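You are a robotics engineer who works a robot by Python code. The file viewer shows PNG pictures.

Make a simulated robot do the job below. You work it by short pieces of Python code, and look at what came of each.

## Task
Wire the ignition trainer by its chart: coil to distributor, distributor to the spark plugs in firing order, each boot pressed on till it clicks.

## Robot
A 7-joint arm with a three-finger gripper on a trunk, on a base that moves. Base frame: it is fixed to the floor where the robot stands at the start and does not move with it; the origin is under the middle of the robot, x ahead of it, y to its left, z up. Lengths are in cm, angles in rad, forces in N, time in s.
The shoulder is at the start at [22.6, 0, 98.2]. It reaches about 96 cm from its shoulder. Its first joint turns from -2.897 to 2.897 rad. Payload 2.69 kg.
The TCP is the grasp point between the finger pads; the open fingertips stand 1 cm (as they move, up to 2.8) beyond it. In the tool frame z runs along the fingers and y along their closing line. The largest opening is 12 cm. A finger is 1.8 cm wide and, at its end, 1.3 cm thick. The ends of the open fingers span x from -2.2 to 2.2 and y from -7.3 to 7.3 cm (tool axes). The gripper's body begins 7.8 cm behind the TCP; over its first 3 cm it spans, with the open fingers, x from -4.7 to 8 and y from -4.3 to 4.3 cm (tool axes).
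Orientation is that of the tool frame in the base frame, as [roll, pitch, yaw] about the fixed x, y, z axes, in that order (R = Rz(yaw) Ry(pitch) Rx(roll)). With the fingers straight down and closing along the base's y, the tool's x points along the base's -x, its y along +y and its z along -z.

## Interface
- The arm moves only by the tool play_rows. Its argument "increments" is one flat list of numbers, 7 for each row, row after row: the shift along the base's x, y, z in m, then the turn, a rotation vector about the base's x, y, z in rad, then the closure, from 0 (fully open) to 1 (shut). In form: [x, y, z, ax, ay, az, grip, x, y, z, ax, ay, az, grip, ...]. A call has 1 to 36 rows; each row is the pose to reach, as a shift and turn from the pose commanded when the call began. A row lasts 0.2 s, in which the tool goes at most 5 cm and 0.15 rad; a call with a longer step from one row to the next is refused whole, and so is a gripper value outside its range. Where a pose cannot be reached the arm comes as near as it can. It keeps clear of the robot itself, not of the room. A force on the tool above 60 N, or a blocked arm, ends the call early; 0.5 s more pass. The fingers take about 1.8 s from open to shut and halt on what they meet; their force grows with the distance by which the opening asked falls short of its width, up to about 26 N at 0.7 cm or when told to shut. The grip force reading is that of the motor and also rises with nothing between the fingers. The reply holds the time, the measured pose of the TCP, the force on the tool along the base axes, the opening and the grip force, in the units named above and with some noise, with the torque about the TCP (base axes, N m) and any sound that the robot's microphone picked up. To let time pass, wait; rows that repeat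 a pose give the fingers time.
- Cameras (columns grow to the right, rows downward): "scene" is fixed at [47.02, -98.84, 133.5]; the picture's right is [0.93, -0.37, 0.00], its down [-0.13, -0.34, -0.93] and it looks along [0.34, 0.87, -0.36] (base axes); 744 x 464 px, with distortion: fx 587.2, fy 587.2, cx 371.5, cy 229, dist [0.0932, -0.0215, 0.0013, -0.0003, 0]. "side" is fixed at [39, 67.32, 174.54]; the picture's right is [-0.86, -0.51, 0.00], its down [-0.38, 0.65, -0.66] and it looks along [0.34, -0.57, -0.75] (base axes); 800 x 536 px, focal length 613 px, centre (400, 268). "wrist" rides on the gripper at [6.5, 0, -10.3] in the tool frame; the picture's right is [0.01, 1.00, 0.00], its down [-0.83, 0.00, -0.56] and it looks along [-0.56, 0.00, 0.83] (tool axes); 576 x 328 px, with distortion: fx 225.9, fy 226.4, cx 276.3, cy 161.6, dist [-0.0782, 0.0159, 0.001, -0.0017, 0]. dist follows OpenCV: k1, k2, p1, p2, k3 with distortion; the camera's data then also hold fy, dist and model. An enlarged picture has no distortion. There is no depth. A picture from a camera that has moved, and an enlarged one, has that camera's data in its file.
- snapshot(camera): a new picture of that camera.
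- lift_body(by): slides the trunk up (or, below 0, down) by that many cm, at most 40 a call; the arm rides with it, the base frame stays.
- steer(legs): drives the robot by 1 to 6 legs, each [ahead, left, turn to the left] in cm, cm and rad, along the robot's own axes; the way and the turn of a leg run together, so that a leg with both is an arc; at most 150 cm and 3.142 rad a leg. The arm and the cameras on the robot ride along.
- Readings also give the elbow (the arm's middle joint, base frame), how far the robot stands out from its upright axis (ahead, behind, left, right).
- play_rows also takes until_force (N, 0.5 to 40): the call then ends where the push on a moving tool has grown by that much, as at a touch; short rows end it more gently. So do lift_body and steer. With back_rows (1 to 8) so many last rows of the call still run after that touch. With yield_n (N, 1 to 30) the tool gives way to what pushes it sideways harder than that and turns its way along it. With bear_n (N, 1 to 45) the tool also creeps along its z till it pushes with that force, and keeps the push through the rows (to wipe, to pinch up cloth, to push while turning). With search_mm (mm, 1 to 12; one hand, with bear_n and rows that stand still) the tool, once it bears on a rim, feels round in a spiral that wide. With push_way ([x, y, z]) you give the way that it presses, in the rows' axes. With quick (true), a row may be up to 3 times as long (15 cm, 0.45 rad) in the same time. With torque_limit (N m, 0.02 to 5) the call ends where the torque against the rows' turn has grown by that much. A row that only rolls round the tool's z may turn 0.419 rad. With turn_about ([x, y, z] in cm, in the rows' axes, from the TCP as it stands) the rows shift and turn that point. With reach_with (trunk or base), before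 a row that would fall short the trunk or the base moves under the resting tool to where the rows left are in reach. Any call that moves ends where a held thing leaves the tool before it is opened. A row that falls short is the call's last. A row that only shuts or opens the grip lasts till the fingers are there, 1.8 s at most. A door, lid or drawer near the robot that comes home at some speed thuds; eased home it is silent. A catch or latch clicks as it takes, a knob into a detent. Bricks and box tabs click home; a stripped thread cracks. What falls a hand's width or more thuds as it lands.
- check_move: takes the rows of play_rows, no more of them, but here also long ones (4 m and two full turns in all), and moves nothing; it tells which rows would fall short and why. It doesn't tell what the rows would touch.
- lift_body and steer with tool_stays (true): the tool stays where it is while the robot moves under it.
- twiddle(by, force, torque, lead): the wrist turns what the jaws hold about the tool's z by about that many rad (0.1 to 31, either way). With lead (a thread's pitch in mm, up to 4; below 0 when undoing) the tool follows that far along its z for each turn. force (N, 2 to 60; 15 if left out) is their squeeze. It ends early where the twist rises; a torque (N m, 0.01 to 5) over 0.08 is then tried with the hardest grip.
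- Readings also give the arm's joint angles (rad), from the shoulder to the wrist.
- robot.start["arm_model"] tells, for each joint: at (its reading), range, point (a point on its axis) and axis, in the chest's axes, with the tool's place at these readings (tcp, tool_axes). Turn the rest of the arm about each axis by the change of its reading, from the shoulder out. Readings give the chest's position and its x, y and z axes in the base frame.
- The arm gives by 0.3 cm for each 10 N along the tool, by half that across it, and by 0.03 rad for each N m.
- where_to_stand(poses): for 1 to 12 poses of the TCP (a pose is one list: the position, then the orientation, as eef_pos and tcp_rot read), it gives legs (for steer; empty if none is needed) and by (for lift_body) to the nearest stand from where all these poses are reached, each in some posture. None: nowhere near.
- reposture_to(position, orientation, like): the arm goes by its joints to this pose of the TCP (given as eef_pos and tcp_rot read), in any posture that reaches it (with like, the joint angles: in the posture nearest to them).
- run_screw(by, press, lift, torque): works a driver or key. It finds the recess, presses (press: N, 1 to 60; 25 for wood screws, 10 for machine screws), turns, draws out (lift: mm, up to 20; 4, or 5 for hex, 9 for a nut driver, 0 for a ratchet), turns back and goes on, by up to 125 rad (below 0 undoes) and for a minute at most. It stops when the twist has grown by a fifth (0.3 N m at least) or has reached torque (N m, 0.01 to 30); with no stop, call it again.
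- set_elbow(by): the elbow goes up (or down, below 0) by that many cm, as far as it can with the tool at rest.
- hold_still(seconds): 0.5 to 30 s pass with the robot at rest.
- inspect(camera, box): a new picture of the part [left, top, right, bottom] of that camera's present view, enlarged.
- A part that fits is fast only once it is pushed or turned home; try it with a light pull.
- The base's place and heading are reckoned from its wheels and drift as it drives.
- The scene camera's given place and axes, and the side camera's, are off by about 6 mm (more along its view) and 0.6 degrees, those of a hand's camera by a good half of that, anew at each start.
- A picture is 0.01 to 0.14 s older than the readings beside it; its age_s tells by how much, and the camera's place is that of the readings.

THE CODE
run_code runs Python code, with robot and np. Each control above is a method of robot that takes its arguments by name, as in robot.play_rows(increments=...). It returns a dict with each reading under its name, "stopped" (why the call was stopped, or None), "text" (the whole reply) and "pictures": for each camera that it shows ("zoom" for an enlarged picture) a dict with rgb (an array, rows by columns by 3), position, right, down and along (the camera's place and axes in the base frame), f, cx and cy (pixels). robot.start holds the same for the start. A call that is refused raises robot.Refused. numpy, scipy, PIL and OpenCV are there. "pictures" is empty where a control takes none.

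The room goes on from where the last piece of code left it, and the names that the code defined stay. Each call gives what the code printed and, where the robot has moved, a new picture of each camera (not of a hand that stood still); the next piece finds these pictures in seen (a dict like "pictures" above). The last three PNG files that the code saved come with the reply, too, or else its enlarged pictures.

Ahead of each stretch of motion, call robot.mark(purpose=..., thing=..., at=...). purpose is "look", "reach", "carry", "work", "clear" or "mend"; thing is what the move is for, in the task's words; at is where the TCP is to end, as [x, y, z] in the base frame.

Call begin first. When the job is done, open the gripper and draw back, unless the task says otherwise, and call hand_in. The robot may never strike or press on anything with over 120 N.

Request:
begin()

```text
The code runs in /workdir/runs/start0.
clock: 0.0
eef_pos: [36.07, 40.92, 99.94]
tcp_rot: [3.141, -0.001, 3.141]
ft_force: [0.6, -0.7, 0.0]
moment: [0.03, 0.01, 0.03]
width: 11.98
finger_force: 0.1
joint angles: [-0.319, 1.805, -1.075, 1.813, -1.197, 1.976, -0.873]
elbow: [54.84, 13.42, 107.8]
trunk travel left (down, up): [-55.9, 5.4]
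robot x, y, heading: [-0.2, -0.28, -0.001]
stands out: [61.3, 30.6, 49.0, 30.6]
chest position: [12.61, 0.09, 98.22]
chest axes: [[1.0, 0.0, 0.0], [0.0, 1.0, 0.0], [0.0, 0.0, 1.0]]
at 0 s; pictures: scene, wrist, side
```

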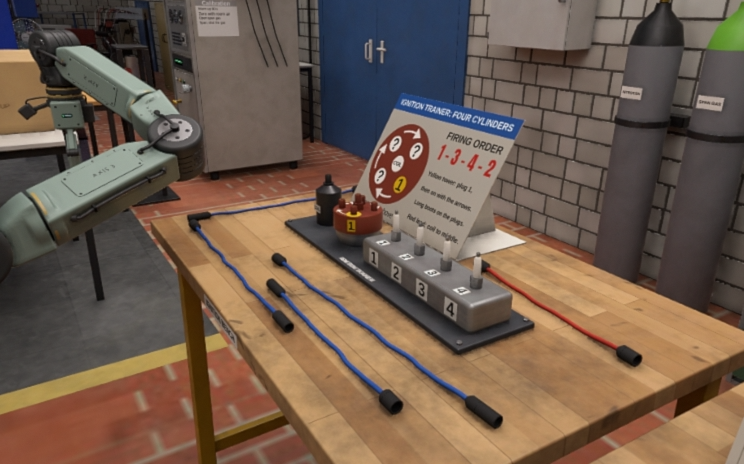

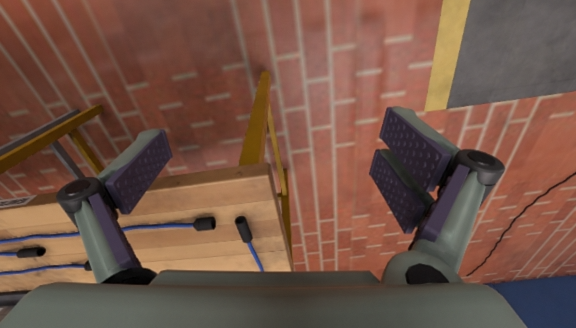

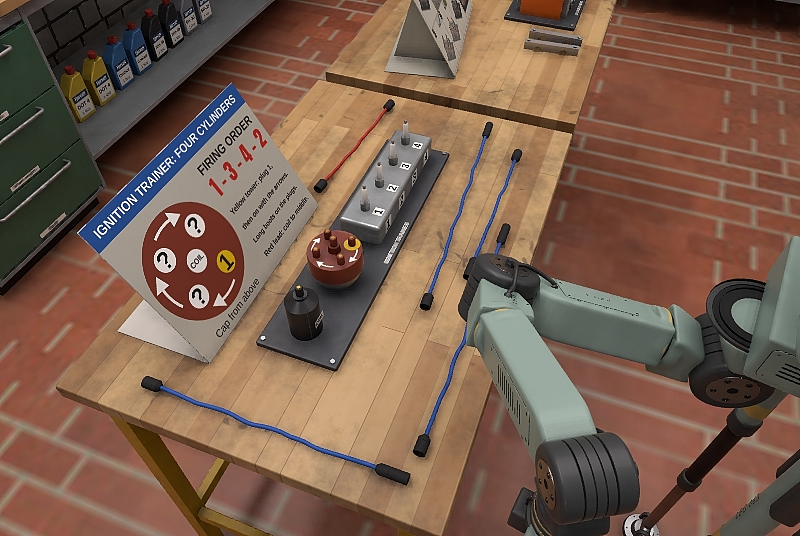

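```python
import json
print({k:v for k,v in robot.start.items() if k not in('pictures','text')})
for k,p in robot.start['pictures'].items():
    print(k,{a:b for a,b in p.items() if a!='rgb'})
r=robot.inspect(camera='side',box=[70,70,330,370])
print(r['text'])
r2=robot.inspect(camera='side',box=[270,215,390,360])
r3=robot.inspect(camera='scene',box=[300,160,420,260])
```

```text
{'stopped': None, 'clock': 0.0, 'eef_pos': [36.07, 40.92, 99.94], 'tcp_rot': [3.141, -0.001, 3.141], 'ft_force': [0.6, -0.7, 0.0], 'moment': [0.03, 0.01, 0.03], 'width': 11.98, 'finger_force': 0.1, 'joint angles': [-0.319, 1.805, -1.075, 1.813, -1.197, 1.976, -0.873], 'elbow': [54.84, 13.42, 107.8], 'trunk travel left (down, up)': [-55.9, 5.4], 'robot x, y, heading': [-0.2, -0.28, -0.001], 'stands out': [61.3, 30.6, 49.0, 30.6], 'chest position': [12.61, 0.09, 98.22], 'chest axes': [[1.0, 0.0, 0.0], [0.0, 1.0, 0.0], [0.0, 0.0, 1.0]], 'arm_model': {'at': [-0.31905, 1.80415, -1.07442, 1.81305, -1.19677, 1.97554, -0.87266], 'range': [[-2.86234, 2.86234], [-1.15192, 2.16421], [-2.56563, 2.56563], [0.03491, 2.56563], [-2.86234, 2.86234], [-2.00713, 2.00713], [-3.00197, 3.00197]], 'point': [[10.0, 0.0, 10.0], [10.0, 0.0, 0.0], [19.98, 3.3, 2.5], [41.91, 13.81, 9.96], [37.95, 23.64, 15.69], [23.48, 40.87, 25.34], [23.48, 40.87, 18.34]], 'axis': [[0.0, 0.0, -1.0], [0.3137, -0.9495, 0.0], [0.9238, 0.3052, 0.2313], [-0.0437, -0.516, 0.8555], [-0.591, 0.7038, 0.3943], [-0.7658, -0.6431, 0.0001], [-0.0004, 0.0003, -1.0]], 'slides': [False, False, False, False, False, False, False], 'tcp': [23.47, 40.88, 1.8], 'tool_axes': [[-1.0, -0.0004, 0.0004], [-0.0004, 1.0, 0.0003], [-0.0004, 0.0003, -1.0]]}}
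scene {'position': array([ 47.02, -98.84, 133.5 ]), 'right': array([ 0.9308, -0.3655,  0.    ]), 'down': array([-0.1316, -0.3352, -0.9329]), 'along': array([ 0.341 ,  0.8683, -0.3602]), 'f': 587.2, 'cx': 371.5, 'cy': 229.0, 'fy': 587.2, 'dist': array([ 0.0932, -0.0215,  0.0013, -0.0003,  0.    ]), 'model': 'radial', 'age_s': 0.113}
wrist {'position': array([ 29.67,  40.85, 110.31]), 'right': array([-4.9e-03,  1.0e+00, -6.0e-04]), 'down': array([0.8315, 0.0044, 0.5554]), 'along': array([ 0.5554,  0.0023, -0.8315]), 'f': 225.9, 'cx': 276.3, 'cy': 161.6, 'fy': 226.4, 'dist': array([-0.0782,  0.0159,  0.001 , -0.0017,  0.    ]), 'model': 'radial', 'age_s': 0.125}
side {'position': array([ 39.  ,  67.32, 174.54]), 'right': array([-0.8622, -0.5065,  0.    ]), 'down': array([-0.3795,  0.646 , -0.6623]), 'along': array([ 0.3355, -0.571 , -0.7493]), 'f': 613.0, 'cx': 400.0, 'cy': 268.0, 'age_s': 0.125}
1.79 times; it has an f, cx and cy of its own
at 0 s; pictures: 002_zoom.png, 003_zoom.png, 004_zoom.png
```

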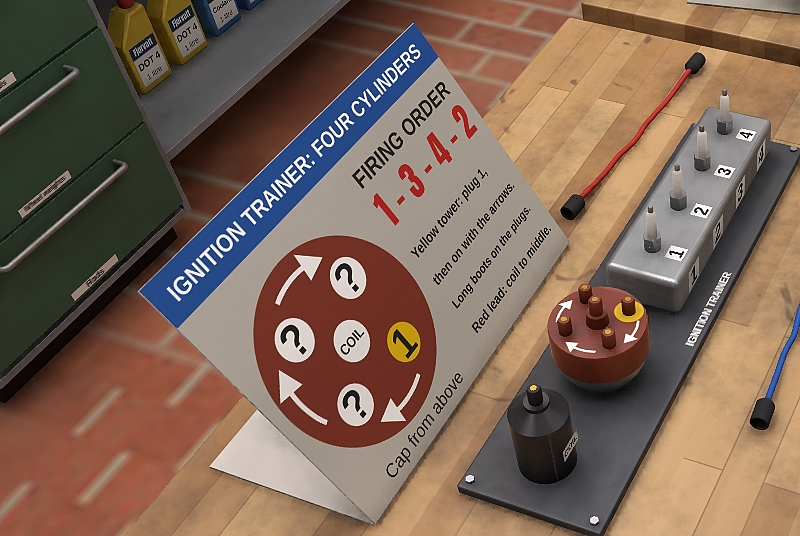

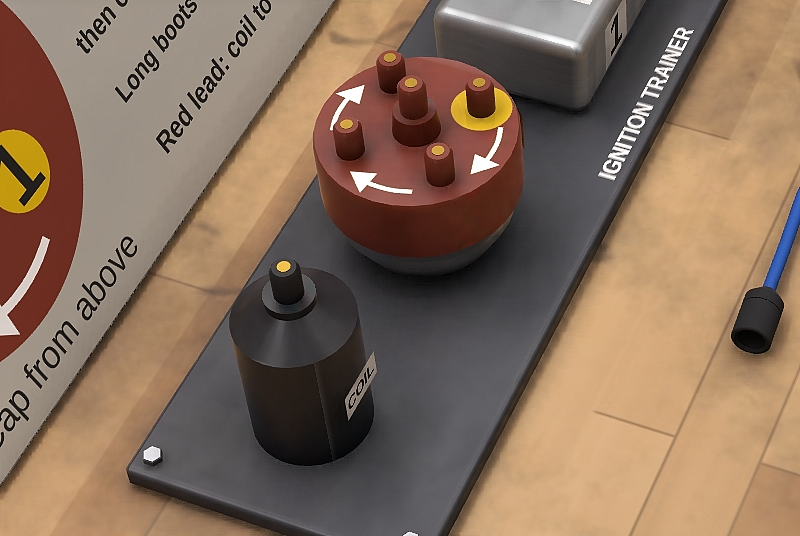

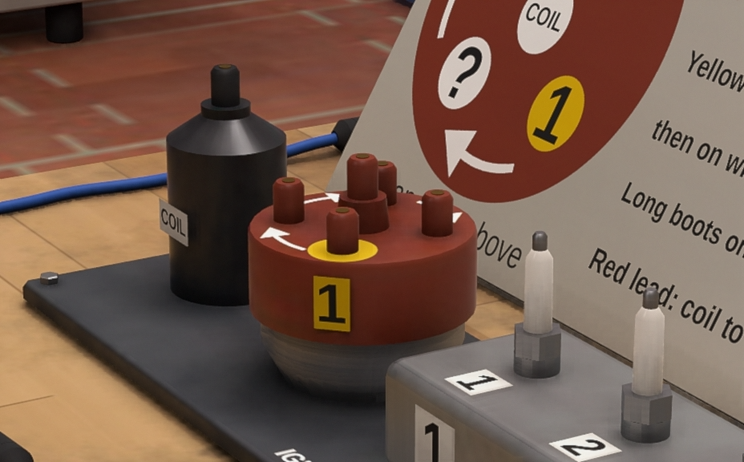

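```python
import cv2
from PIL import Image
def cam(p): return {a:b for a,b in p.items() if a!='rgb'}
def ray(p,u,v):
    fx=p['f']; fy=p.get('fy',fx)
    d=p.get('dist',None)
    if d is not None and np.any(np.array(d)!=0):
        K=np.array([[fx,0,p['cx']],[0,fy,p['cy']],[0,0,1.]])
        xy=cv2.undistortPointsIter(np.array([[[u,v]]],float),K,np.array(d,float),None,None,(3,100,1e-9))[0,0]
    else: xy=np.array([(u-p['cx'])/fx,(v-p['cy'])/fy])
    w=xy[0]*np.array(p['right'])+xy[1]*np.array(p['down'])+np.array(p['along'])
    return np.array(p['position'],float),w/np.linalg.norm(w)
def proj(p,X):
    d=np.array(X,float)-np.array(p['position'])
    c=np.array([d@np.array(p['right']),d@np.array(p['down']),d@np.array(p['along'])])
    fx=p['f']; fy=p.get('fy',fx)
    K=np.array([[fx,0,p['cx']],[0,fy,p['cy']],[0,0,1.]])
    dd=p.get('dist',None)
    dd=np.zeros(5) if dd is None else np.array(dd,float)
    return cv2.projectPoints(c[None],np.zeros(3),np.zeros(3),K,dd)[0][0,0]
def tri(rays):
    A=np.zeros((3,3));b=np.zeros(3)
    for o,d in rays:
        M=np.eye(3)-np.outer(d,d);A+=M;b+=M@o
    X=np.linalg.solve(A,b)
    return X,[np.linalg.norm(np.cross(X-o,d)) for o,d in rays]
def onz(p,u,v,z):
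    o,d=ray(p,u,v);return o+d*(z-o[2])/d[2]
Z={}
Z['side_d']=r2['pictures']['zoom'];Z['scene_d']=r3['pictures']['zoom']
print(cam(Z['side_d']),cam(Z['scene_d']))
Z['side_p']=robot.inspect(camera='side',box=[320,110,470,250])['pictures']['zoom']
Z['scene_p']=robot.inspect(camera='scene',box=[370,200,540,350])['pictures']['zoom']
print(cam(Z['side_p']),cam(Z['scene_p']))
```

```text
{'position': array([ 39.  ,  67.32, 174.54]), 'right': array([-0.8622, -0.5065,  0.    ]), 'down': array([-0.3795,  0.646 , -0.6623]), 'along': array([ 0.3355, -0.571 , -0.7493]), 'f': 2265.8, 'cx': 658.8, 'cy': 195.9, 'age_s': 0.125} {'position': array([ 47.02, -98.84, 133.5 ]), 'right': array([ 0.9308, -0.3655,  0.    ]), 'down': array([-0.1316, -0.3352, -0.9329]), 'along': array([ 0.341 ,  0.8683, -0.3602]), 'f': 2713.7, 'cx': 424.7, 'cy': 318.5, 'age_s': 0.113}
{'position': array([ 39.  ,  67.32, 174.54]), 'right': array([-0.8622, -0.5065,  0.    ]), 'down': array([-0.3795,  0.646 , -0.6623]), 'along': array([ 0.3355, -0.571 , -0.7493]), 'f': 2346.7, 'cx': 419.1, 'cy': 604.9, 'age_s': 0.125} {'position': array([ 47.02, -98.84, 133.5 ]), 'right': array([ 0.9308, -0.3655,  0.    ]), 'down': array([-0.1316, -0.3352, -0.9329]), 'along': array([ 0.341 ,  0.8683, -0.3602]), 'f': 1814.1, 'cx': 115.7, 'cy': 89.6, 'age_s': 0.113}
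at 0 s; pictures: 005_zoom.png, 006_zoom.png
```

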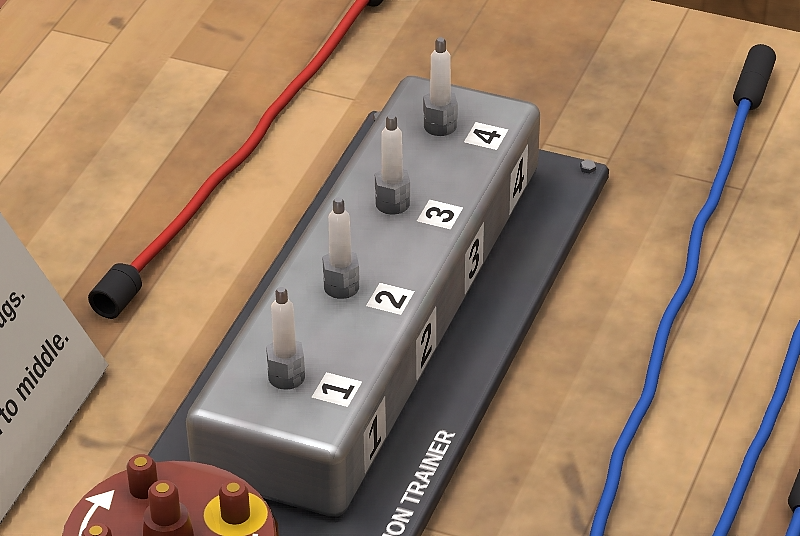

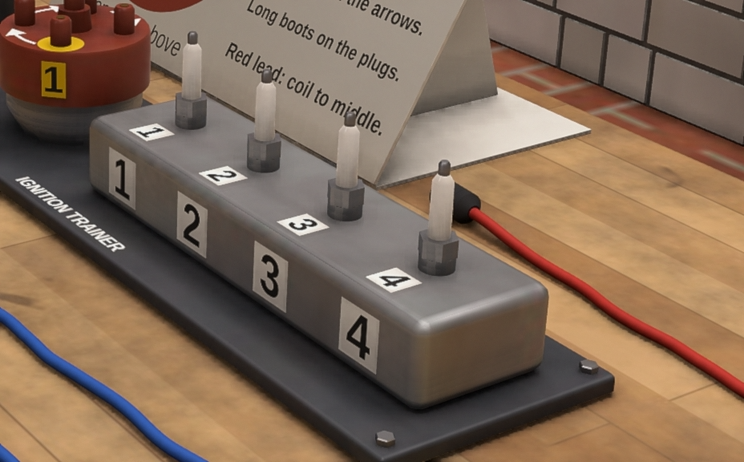

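```python
pairs={
'coil':(('side_d',285,267),('scene_d',226,67)),
'T1':(('side_d',479,83),('scene_d',343,210)),
'Tb':(('side_d',438,150),('scene_d',288,180)),
'Tc':(('side_d',346,125),('scene_d',383,163)),
'Td':(('side_d',390,57),('scene_d',437,193)),
'Tm':(('side_d',411,83),('scene_d',362,156)),
'P1':(('side_p',281,290),('scene_p',192.5,32)),
'P2':(('side_p',338,201),('scene_p',267,70)),
'P3':(('side_p',391.5,118),('scene_p',350.5,113)),
'P4':(('side_p',441,40),('scene_p',445,161)),
'boltA':(('side_d',152,453),None),
'boltNear4':(('side_p',588,163),('scene_p',385,436)),
'boltNearC':(('side_d',411,537),('scene_d',49,276)),
}
PT={}
for k,(a,b) in pairs.items():
    if b is None: continue
    X,e=tri([ray(Z[a[0]],*a[1:]),ray(Z[b[0]],*b[1:])]);PT[k]=X
    print(k,X.round(2),np.round(e,2))
Z['side_a']=robot.inspect(camera='side',box=[360,400,460,500])['pictures']['zoom']
Z['scene_a']=robot.inspect(camera='scene',box=[170,190,330,340])['pictures']['zoom']
Z['scene_b']=robot.inspect(camera='scene',box=[360,360,520,450])['pictures']['zoom']
```

```text
coil [84.48 21.3  98.29] [0.56 0.56]
T1 [84.79  5.82 95.93] [0.54 0.54]
Tb [83.93 10.52 95.98] [0.59 0.59]
Tc [88.7  11.36 95.94] [0.52 0.52]
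Td [89.47  6.57 95.93] [0.56 0.56]
Tm [86.7   8.59 97.35] [0.56 0.56]
P1 [89.14 -5.18 97.92] [0.49 0.49]
P2 [ 90.45 -12.56  97.86] [0.44 0.44]
P3 [ 91.74 -20.    97.81] [0.4 0.4]
P4 [ 93.02 -27.44  97.8 ] [0.38 0.38]
boltNear4 [ 86.62 -34.14  87.31] [0.49 0.49]
boltNearC [76.34 24.68 87.61] [0.75 0.75]
at 0 s; pictures: 007_zoom.png, 008_zoom.png, 009_zoom.png
```

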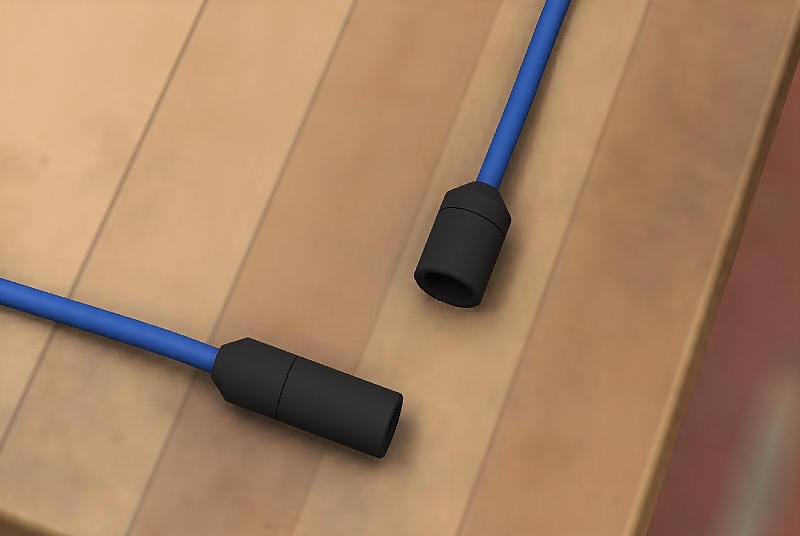

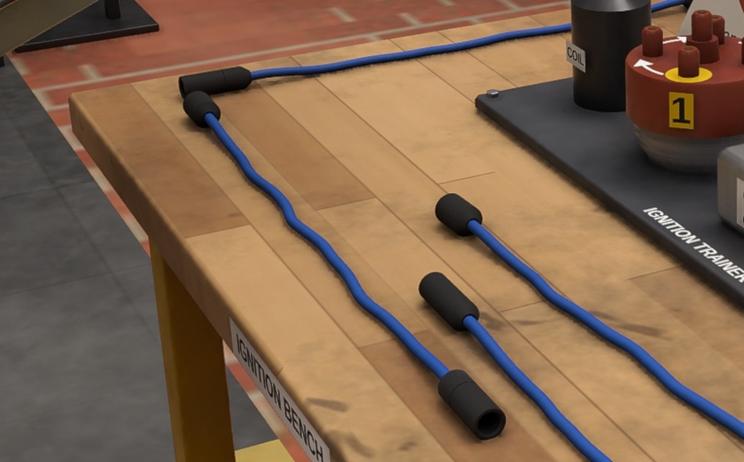

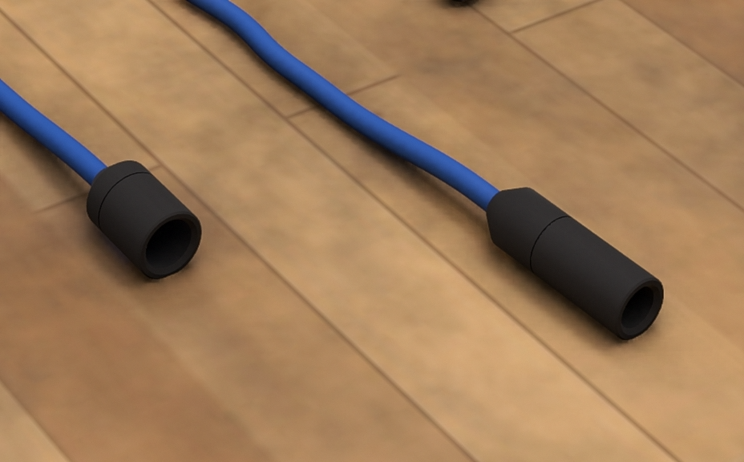

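```python
Z['scene_h']=robot.inspect(camera='scene',box=[0,20,210,190])['pictures']['zoom']
Z['wrist_f']=robot.inspect(camera='wrist',box=[340,90,520,290])['pictures']['zoom']
Z['wrist_t']=robot.inspect(camera='wrist',box=[40,110,280,290])['pictures']['zoom']
```

```text
at 0 s; pictures: 010_zoom.png, 011_zoom.png, 012_zoom.png
```

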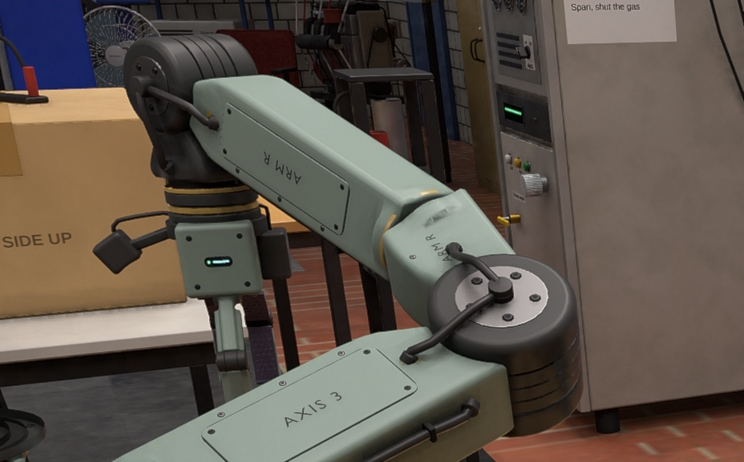

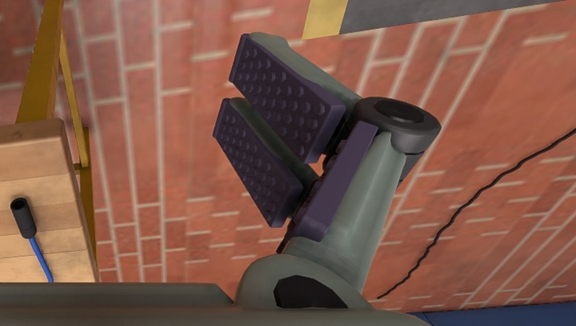

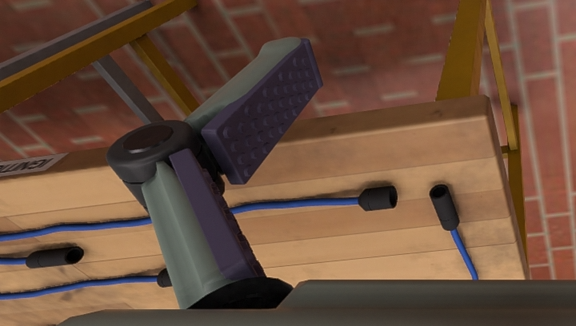

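```python
Z['side_r']=robot.inspect(camera='side',box=[290,90,440,200])['pictures']['zoom']
Z['side_b']=robot.inspect(camera='side',box=[440,110,560,190])['pictures']['zoom']
Z['scene_r']=robot.inspect(camera='scene',box=[470,250,660,375])['pictures']['zoom']
```

```text
at 0 s; pictures: 013_zoom.png, 014_zoom.png, 015_zoom.png
```

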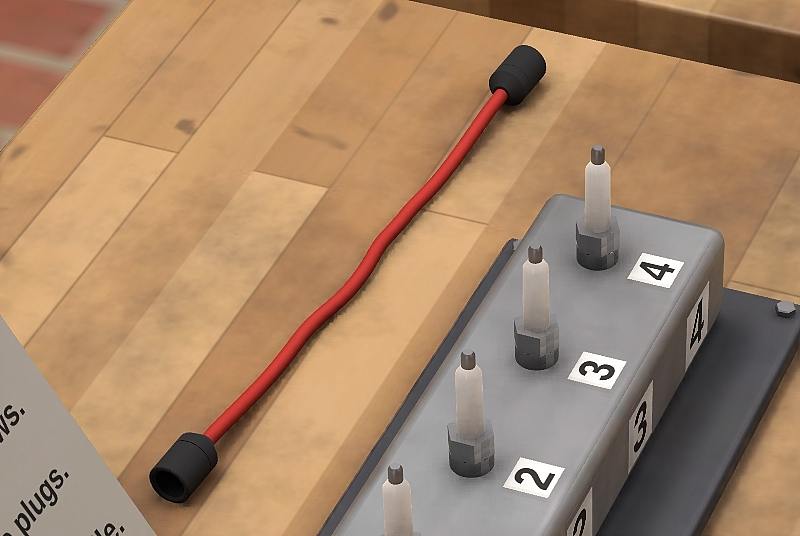

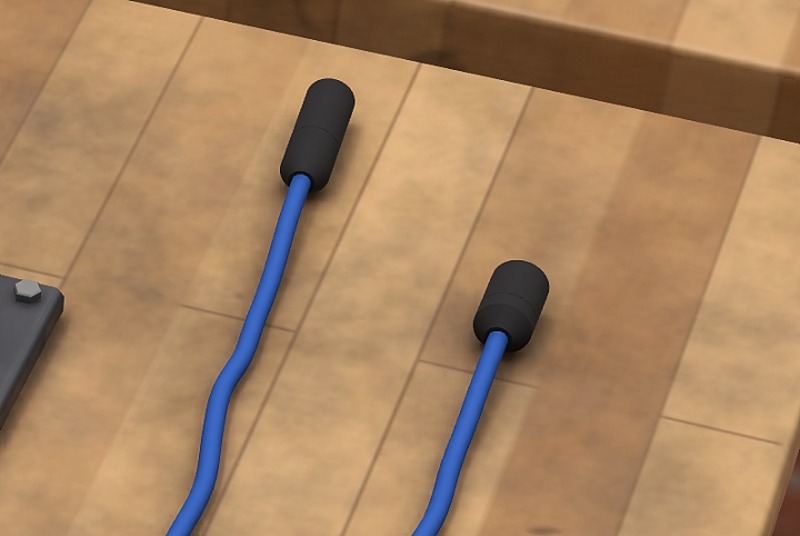

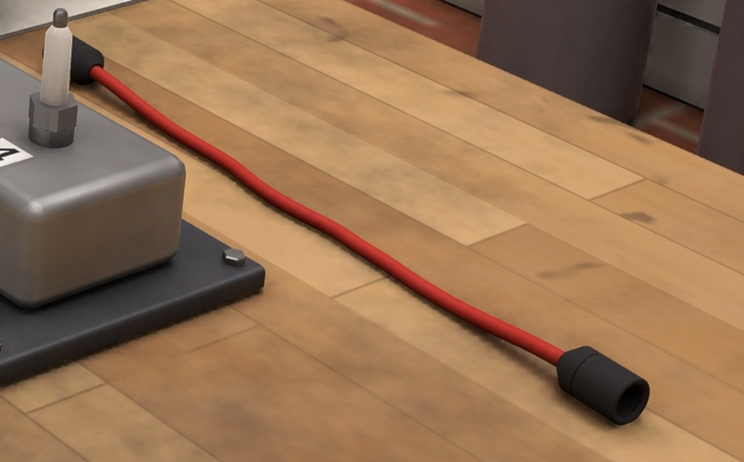

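```python
Z['side_m']=robot.inspect(camera='side',box=[400,215,540,320])['pictures']['zoom']
Z['side_l']=robot.inspect(camera='side',box=[100,310,240,410])['pictures']['zoom']
Z['scene_c']=robot.inspect(camera='scene',box=[320,85,540,265])['pictures']['zoom']
```

```text
at 0 s; pictures: 016_zoom.png, 017_zoom.png, 018_zoom.png
```

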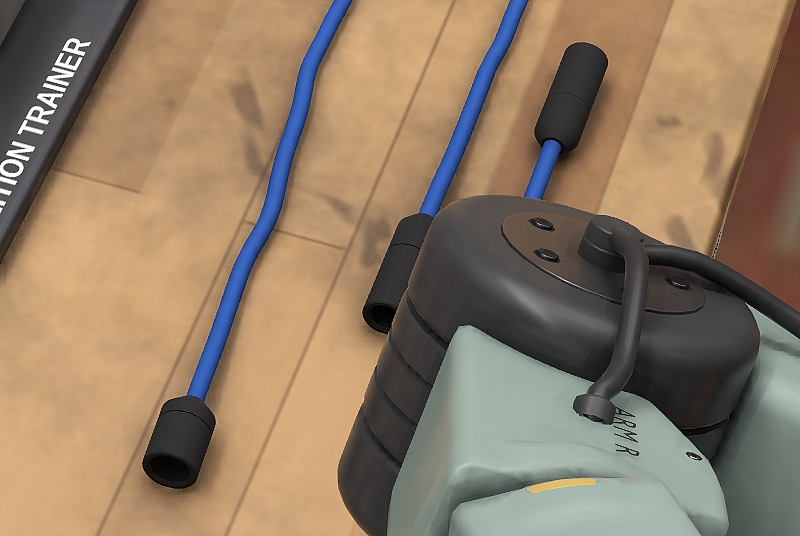

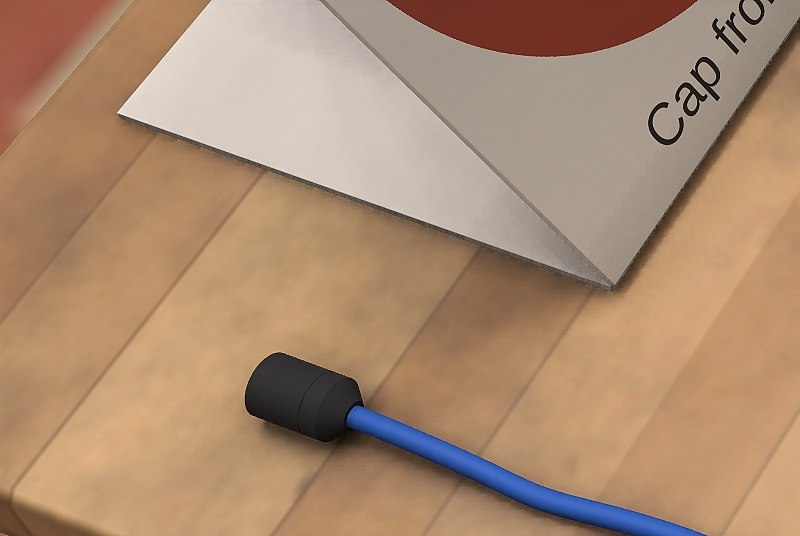

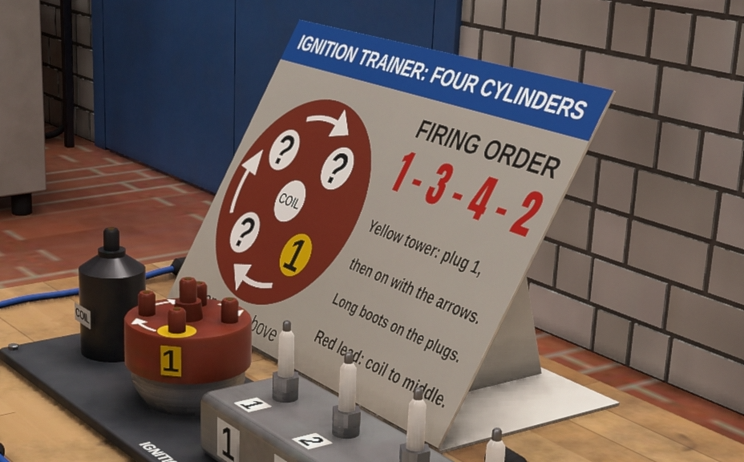

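```python
from scipy.optimize import least_squares
from scipy.spatial.transform import Rotation as Rot
S0=robot.start['pictures']
Z['side0']=S0['side'];Z['scene0']=S0['scene'];Z['wrist0']=S0['wrist']
OBS={k:[a,b] for k,(a,b) in pairs.items() if b is not None and k!='boltNearC'}
OBS.update({
'L1Lc':[('side_a',215,358),('scene_a',250,74),('wrist_t',453,229)],
'L2Sm':[('side_a',448,286),('wrist_t',393,197)],
'L2Sc':[('side_a',488,185),('scene_a',210,117),('wrist_t',360,201)],
'L2Lc':[('side_m',552,143),('scene_a',446,376)],
'L3Lc':[('side_m',427,214),('scene_a',469,320),('wrist_t',27,261)],
'L4Sc':[('side_m',196,398),('scene_a',473,225)],
'L4Lc':[('side_b',301,177),('scene_b',493,205)],
'L3Sc':[('side_b',498,335),('scene_b',98,176)],
'R1c':[('side_r',208,440),('scene_r',95,72)],
'R2c':[('side_r',501,94),('scene_r',563,360)],
'chartTL':[('side0',78,232),('scene_c',300,20)],
'chartTR':[('side0',232,83),('scene_c',615,91)],
'chartBR':[('side_p',106,371),('scene_p',378,186)],
'tabC':[('side0',442,545),('scene_a',70,97)],
})
del OBS['tabC']
names=list(OBS)
def adj(p,x):
    q=dict(p);R=Rot.from_rotvec(x[3:]).as_matrix()
    q['position']=np.array(p['position'])+x[:3]
    for k in('right','down','along'): q[k]=R@np.array(p[k])
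    return q
ci={'scene':0,'side':1,'wrist':2}
def cidx(n): return [v for k,v in ci.items() if n.startswith(k)][0]
X0=np.array([tri([ray(Z[o[0]],*o[1:]) for o in OBS[n]])[0] for n in names])
def res(v):
    C=v[:18].reshape(3,6);X=v[18:].reshape(-1,3);r=[]
    for i,s in enumerate((1,1,.55)):
        r+=list(C[i,:3]/(.45*s))+list(C[i,3:]/(np.radians(.4)*s))
    for n,x in zip(names,X):
        for o in OBS[n]:
            p=adj(cam(Z[o[0]]),C[cidx(o[0])])
            sg=1.5 if n[0] in 'TPcb' else 3
            r+=list((proj(p,x)-np.array(o[1:]))/sg)
    g=lambda n:X[names.index(n)]
    for grp,s in((['P1','P2','P3','P4'],.02),(['T1','Tb','Tc','Td'],.03),(['L2Sc','L4Sc','L3Sc','R1c','R2c'],.08),(['L1Lc','L2Lc','L3Lc','L4Lc'],.08),(['chartTL','chartTR'],.1)):
        z=np.array([g(n)[2] for n in grp]);r+=list((z-z.mean())/s)
    return np.array(r)
sol=least_squares(res,np.r_[np.zeros(18),X0.ravel()],loss='soft_l1')
CAL=sol.x[:18].reshape(3,6);print(CAL.round(4),sol.cost)
PT={n:x for n,x in zip(names,sol.x[18:].reshape(-1,3))}
for n in names: print(n,PT[n].round(2),[np.round(proj(adj(cam(Z[o[0]]),CAL[cidx(o[0])]),PT[n])-np.array(o[1:]),1).tolist() for o in OBS[n]])
```

```text
[[ 4.613e-01  7.900e-02 -2.188e-01 -8.000e-04 -3.900e-03 -8.200e-03]
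 [-1.697e-01  1.420e-01  1.189e-01  3.000e-04 -3.300e-03 -3.600e-03]
 [-5.040e-02 -6.680e-02  2.490e-02 -6.000e-04  1.000e-04 -1.300e-03]] 6.641420754451394
coil [85.44 20.67 97.93] [[-0.2, -0.3], [-0.3, 0.2]]
T1 [85.61  5.09 95.66] [[-0.2, -0.3], [-0.3, 0.1]]
Tb [84.79  9.83 95.67] [[0.3, 0.6], [0.5, 0.1]]
Tc [89.59 10.64 95.66] [[-0.2, -0.4], [-0.3, 0.0]]
Td [90.31  5.83 95.66] [[0.6, 0.7], [0.6, -0.5]]
Tm [87.55  7.86 97.07] [[0.2, 0.3], [0.3, -0.2]]
P1 [89.86 -6.01 97.71] [[-0.0, 0.1], [0.0, 0.1]]
P2 [ 91.09 -13.41  97.71] [[-0.2, -0.5], [-0.4, 0.1]]
P3 [ 92.3  -20.87  97.71] [[-0.3, -0.8], [-0.6, 0.1]]
P4 [ 93.52 -28.32  97.72] [[-0.5, -0.2], [-0.3, 0.8]]
boltNear4 [ 87.08 -34.87  87.27] [[0.0, 0.1], [0.0, -0.0]]
L1Lc [61.54 36.24 86.68] [[0.5, 0.5], [2.1, -0.3], [-0.5, -0.0]]
L2Sm [57.   31.1  86.59] [[0.1, -0.2], [0.7, -0.1]]
L2Sc [57.46 27.9  86.73] [[-0.0, 0.1], [-0.1, -0.5], [-0.4, 0.3]]
L2Lc [ 64.47 -15.46  86.69] [[0.4, 0.5], [0.8, 0.2]]
L3Lc [67.09 -9.64 86.68] [[-0.4, 0.1], [0.0, -0.1], [-0.8, -0.6]]
L4Sc [70.4   2.77 86.72] [[0.0, -0.3], [-0.3, -0.7]]
L4Lc [ 81.77 -45.89  86.66] [[1.8, 1.2], [1.3, -1.2]]
L3Sc [ 72.22 -40.99  86.77] [[-0.3, 1.1], [0.3, 0.8]]
R1c [105.36 -13.8   86.73] [[0.7, 0.6], [0.8, -1.4]]
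R2c [107.88 -43.56  86.72] [[0.9, 0.7], [0.7, -1.1]]
chartTL [110.34  37.05 112.11] [[0.4, 1.2], [0.5, -0.2]]
chartTR [117.21  -4.51 112.07] [[0.2, 0.2], [0.1, -0.4]]
chartBR [102.59  -6.79  85.85] [[-1.0, -1.6], [-1.9, 1.5]]
at 0 s; pictures: none, as the robot has not moved
```

```python
def C(n): return adj(cam(Z[n]),CAL[cidx(n)])
zc=86.7;zt=85.6
def pz(n,u,v,z=zc): return onz(C(n),u,v,z)
print('L1S top/bottom', pz('side_l',277,352),pz('side_l',255,415))
for n,pts in {'side_l':[(258,384),(336,409),(355,416)],'side_a':[(392,425),(238,369),(215,358),(448,286),(488,185)],'side_m':[(168,468),(196,398),(385,314),(427,214),(552,143),(587,58)],'side_r':[(169,484),(208,440),(501,94),(529,60)],'scene_b':[(171,246),(98,176),(642,308),(493,205)],'scene_r':[(632,402),(563,360)],'scene_a':[(489,421),(446,376)]}.items():
    print(n,[pz(n,*p)[:2].round(2).tolist() for p in pts])
# diameters
for n,a,b in(('side_a',(415,274),(484,300)),('side_a',(403,395),(383,458)),('side_m',(142,460),(196,479))):
    p=C(n);A=pz(n,*a);d=(A-p['position'])@p['along'];print('dia',np.linalg.norm(np.subtract(a,b))*d/p['f'])
print('table',[pz('side0',*p,zt).round(1).tolist() for p in[(57,388),(432,531),(572,135),(319,81)]])
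print('chart BL',pz('side_l',613,289,zt),'foot',pz('side_l',118,116,zt))
print('plate',[pz('side0',*p,86.9).round(1).tolist() for p in[(257,341),(334,367),(448,153)]])
# tower heights: base of towers
for n,u,v,k in(('scene_d',343,250,'T1'),('scene_d',288,220,'Tb'),('scene_d',362,197,'Tm'),('scene_d',226,103,'coil'),('scene_p',443,189-12,'P4'),('scene_p',438,238,'P4'),('scene_p',437,268,'P4')):
    o,d=ray(C(n),u,v);t=(PT[k][:2]-o[:2])@d[:2]/(d[:2]@d[:2]);print(k,(o+t*d).round(2))
p=C('scene_d');print('tower dia',31*((PT['T1']-p['position'])@p['along'])/p['f'])
p=C('scene_p');print('plug dia',np.array([13,23,39])*((PT['P4']-p['position'])@p['along'])/p['f'])
p=C('scene_h')
for u,v in[(118,252),(93,250),(117,275),(121,230),(178,225),(183,297),(262,295),(290,275),(285,228),(165,190),(130,60),(250,50),(222,297),(232,360)]:
    o,d=ray(p,u,v);t=(40.9-o[1])/d[1];w=o+t*d;print((u,v),'tool x,z',round(36.07-w[0],1),round(99.94-w[2],1))
```

```text
L1S top/bottom [102.6501144   41.94745893  86.7       ] [101.58413352  43.90189118  86.7       ]
side_l [[102.31, 43.07], [99.59, 42.51], [98.91, 42.39]]
side_a [[56.36, 35.43], [60.84, 36.2], [61.55, 36.25], [56.98, 31.15], [57.47, 27.89]]
side_m [[69.74, 6.1], [70.4, 2.78], [66.25, -4.27], [67.08, -9.61], [64.49, -15.45], [65.22, -20.47]]
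side_r [[105.21, -10.49], [105.43, -13.83], [107.97, -43.6], [108.29, -46.94]]
scene_b [[72.9, -44.35], [72.27, -40.88], [83.08, -51.04], [81.68, -45.97]]
scene_r [[108.13, -46.86], [107.82, -43.6]]
scene_a [[65.37, -20.76], [64.43, -15.47]]
dia 2.085662804303678
dia 1.8226125945192746
dia 2.040731403352194
table [[114.6, 50.8, 85.6], [50.0, 39.8, 85.6], [64.6, -58.2, 85.6], [131.0, -47.3, 85.6]]
chart BL [95.89806817 34.56591433 85.6       ] foot [114.73908378  37.69683636  85.6       ]
plate [[91.2, 27.4, 86.9], [76.6, 25.1, 86.9], [86.4, -35.6, 86.9]]
T1 [85.61  5.09 93.83]
Tb [84.75  9.85 93.78]
Tm [87.54  7.86 95.15]
coil [85.42 20.67 96.15]
P4 [ 93.5  -28.3   96.88]
P4 [ 93.48 -28.29  93.53]
P4 [ 93.54 -28.33  91.85]
tower dia 1.3331455193256667
plug dia [0.64370147 1.13885645 1.93110442]
(118, 252) tool x,z 7.2 -11.3
(93, 250) tool x,z 8.8 -11.5
(117, 275) tool x,z 7.5 -9.6
(121, 230) tool x,z 6.7 -12.9
(178, 225) tool x,z 2.8 -13.1
(183, 297) tool x,z 3.4 -7.6
(262, 295) tool x,z -2.2 -7.3
(290, 275) tool x,z -4.4 -8.8
(285, 228) tool x,z -4.6 -12.4
(165, 190) tool x,z 3.2 -15.7
(130, 60) tool x,z 3.9 -25.1
(250, 50) tool x,z -4.2 -25.7
(222, 297) tool x,z 0.7 -7.4
(232, 360) tool x,z 0.8 -2.4
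at 0 s; pictures: none, as the robot has not moved
```

```python
AM=robot.start['arm_model']
q0=np.array(AM['at']);QR=np.array(AM['range']);JP=np.array(AM['point']);JA=np.array(AM['axis']);JA/=np.linalg.norm(JA,axis=1)[:,None]
TCP0=np.array(AM['tcp']);R0=np.array(AM['tool_axes']).T
def rv(w):
    t=np.linalg.norm(w)
    if t<1e-12:return np.eye(3)
    k=w/t;K=np.array([[0,-k[2],k[1]],[k[2],0,-k[0]],[-k[1],k[0],0]])
    return np.eye(3)+np.sin(t)*K+(1-np.cos(t))*K@K
def fk(q):
    R=np.eye(3);t=np.zeros(3);P=[];A=[]
    for i in range(7):
        P.append(R@JP[i]+t);A.append(R@JA[i])
        Ri=rv(JA[i]*(q[i]-q0[i]));ti=JP[i]-Ri@JP[i]
        t=R@ti+t;R=R@Ri
    return R@TCP0+t,R@R0,np.array(P),np.array(A)
p,R,P,A=fk(np.zeros(7));print(p.round(1),R.round(2),P.round(1),A.round(2),sep='\n')
print(robot.check_move(increments=[0.3,-0.3,0.15,0,0,0,0.5, 0.5,-0.55,0.1,0,0,1.0,0.5]))
print([m for m in dir(robot) if not m.startswith('_')])
Z['side_rb']=robot.inspect(camera='side',box=[520,230,800,536])['pictures']['zoom']
Z['scene_t']=robot.inspect(camera='scene',box=[100,230,450,464])['pictures']['zoom']
```

```text
[ 10.    0.  -95.5]
[[-1. -0.  0.]
 [-0.  1.  0.]
 [-0.  0. -1.]]
[[ 10.    0.   10. ]
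 [ 10.    0.    0. ]
 [ 10.    0.  -10.8]
 [ 13.5   0.  -36. ]
 [ 10.   -0.  -47.5]
 [ 10.   -0.  -72. ]
 [ 10.    0.  -79. ]]
[[ 0.  0. -1.]
 [ 0. -1.  0.]
 [ 0. -0. -1.]
 [ 0. -1. -0.]
 [ 0.  0. -1.]
 [ 0. -1. -0.]
 [ 0.  0. -1.]]
{'stopped': None, 'text': 'would fall short: row 1, 2 (row 1: joint 2, 6 at its end (1 is at the shoulder); short by 4.1 cm and 0.0 rad; the last pose is in reach with the trunk moved by 5.0 cm; with reach_with the robot looks for a place from which the rows are in reach)', 'would fall short': 'row 1, 2 (row 1: joint 2, 6 at its end (1 is at the shoulder); short by 4.1 cm and 0.0 rad; the last pose is in reach with the trunk moved by 5.0 cm; with reach_with the robot looks for a place from which the rows are in reach)', 'pictures': {}}
['Refused', 'start']
at 0 s; pictures: scene, wrist, side, 020_zoom.png, 021_zoom.png
```

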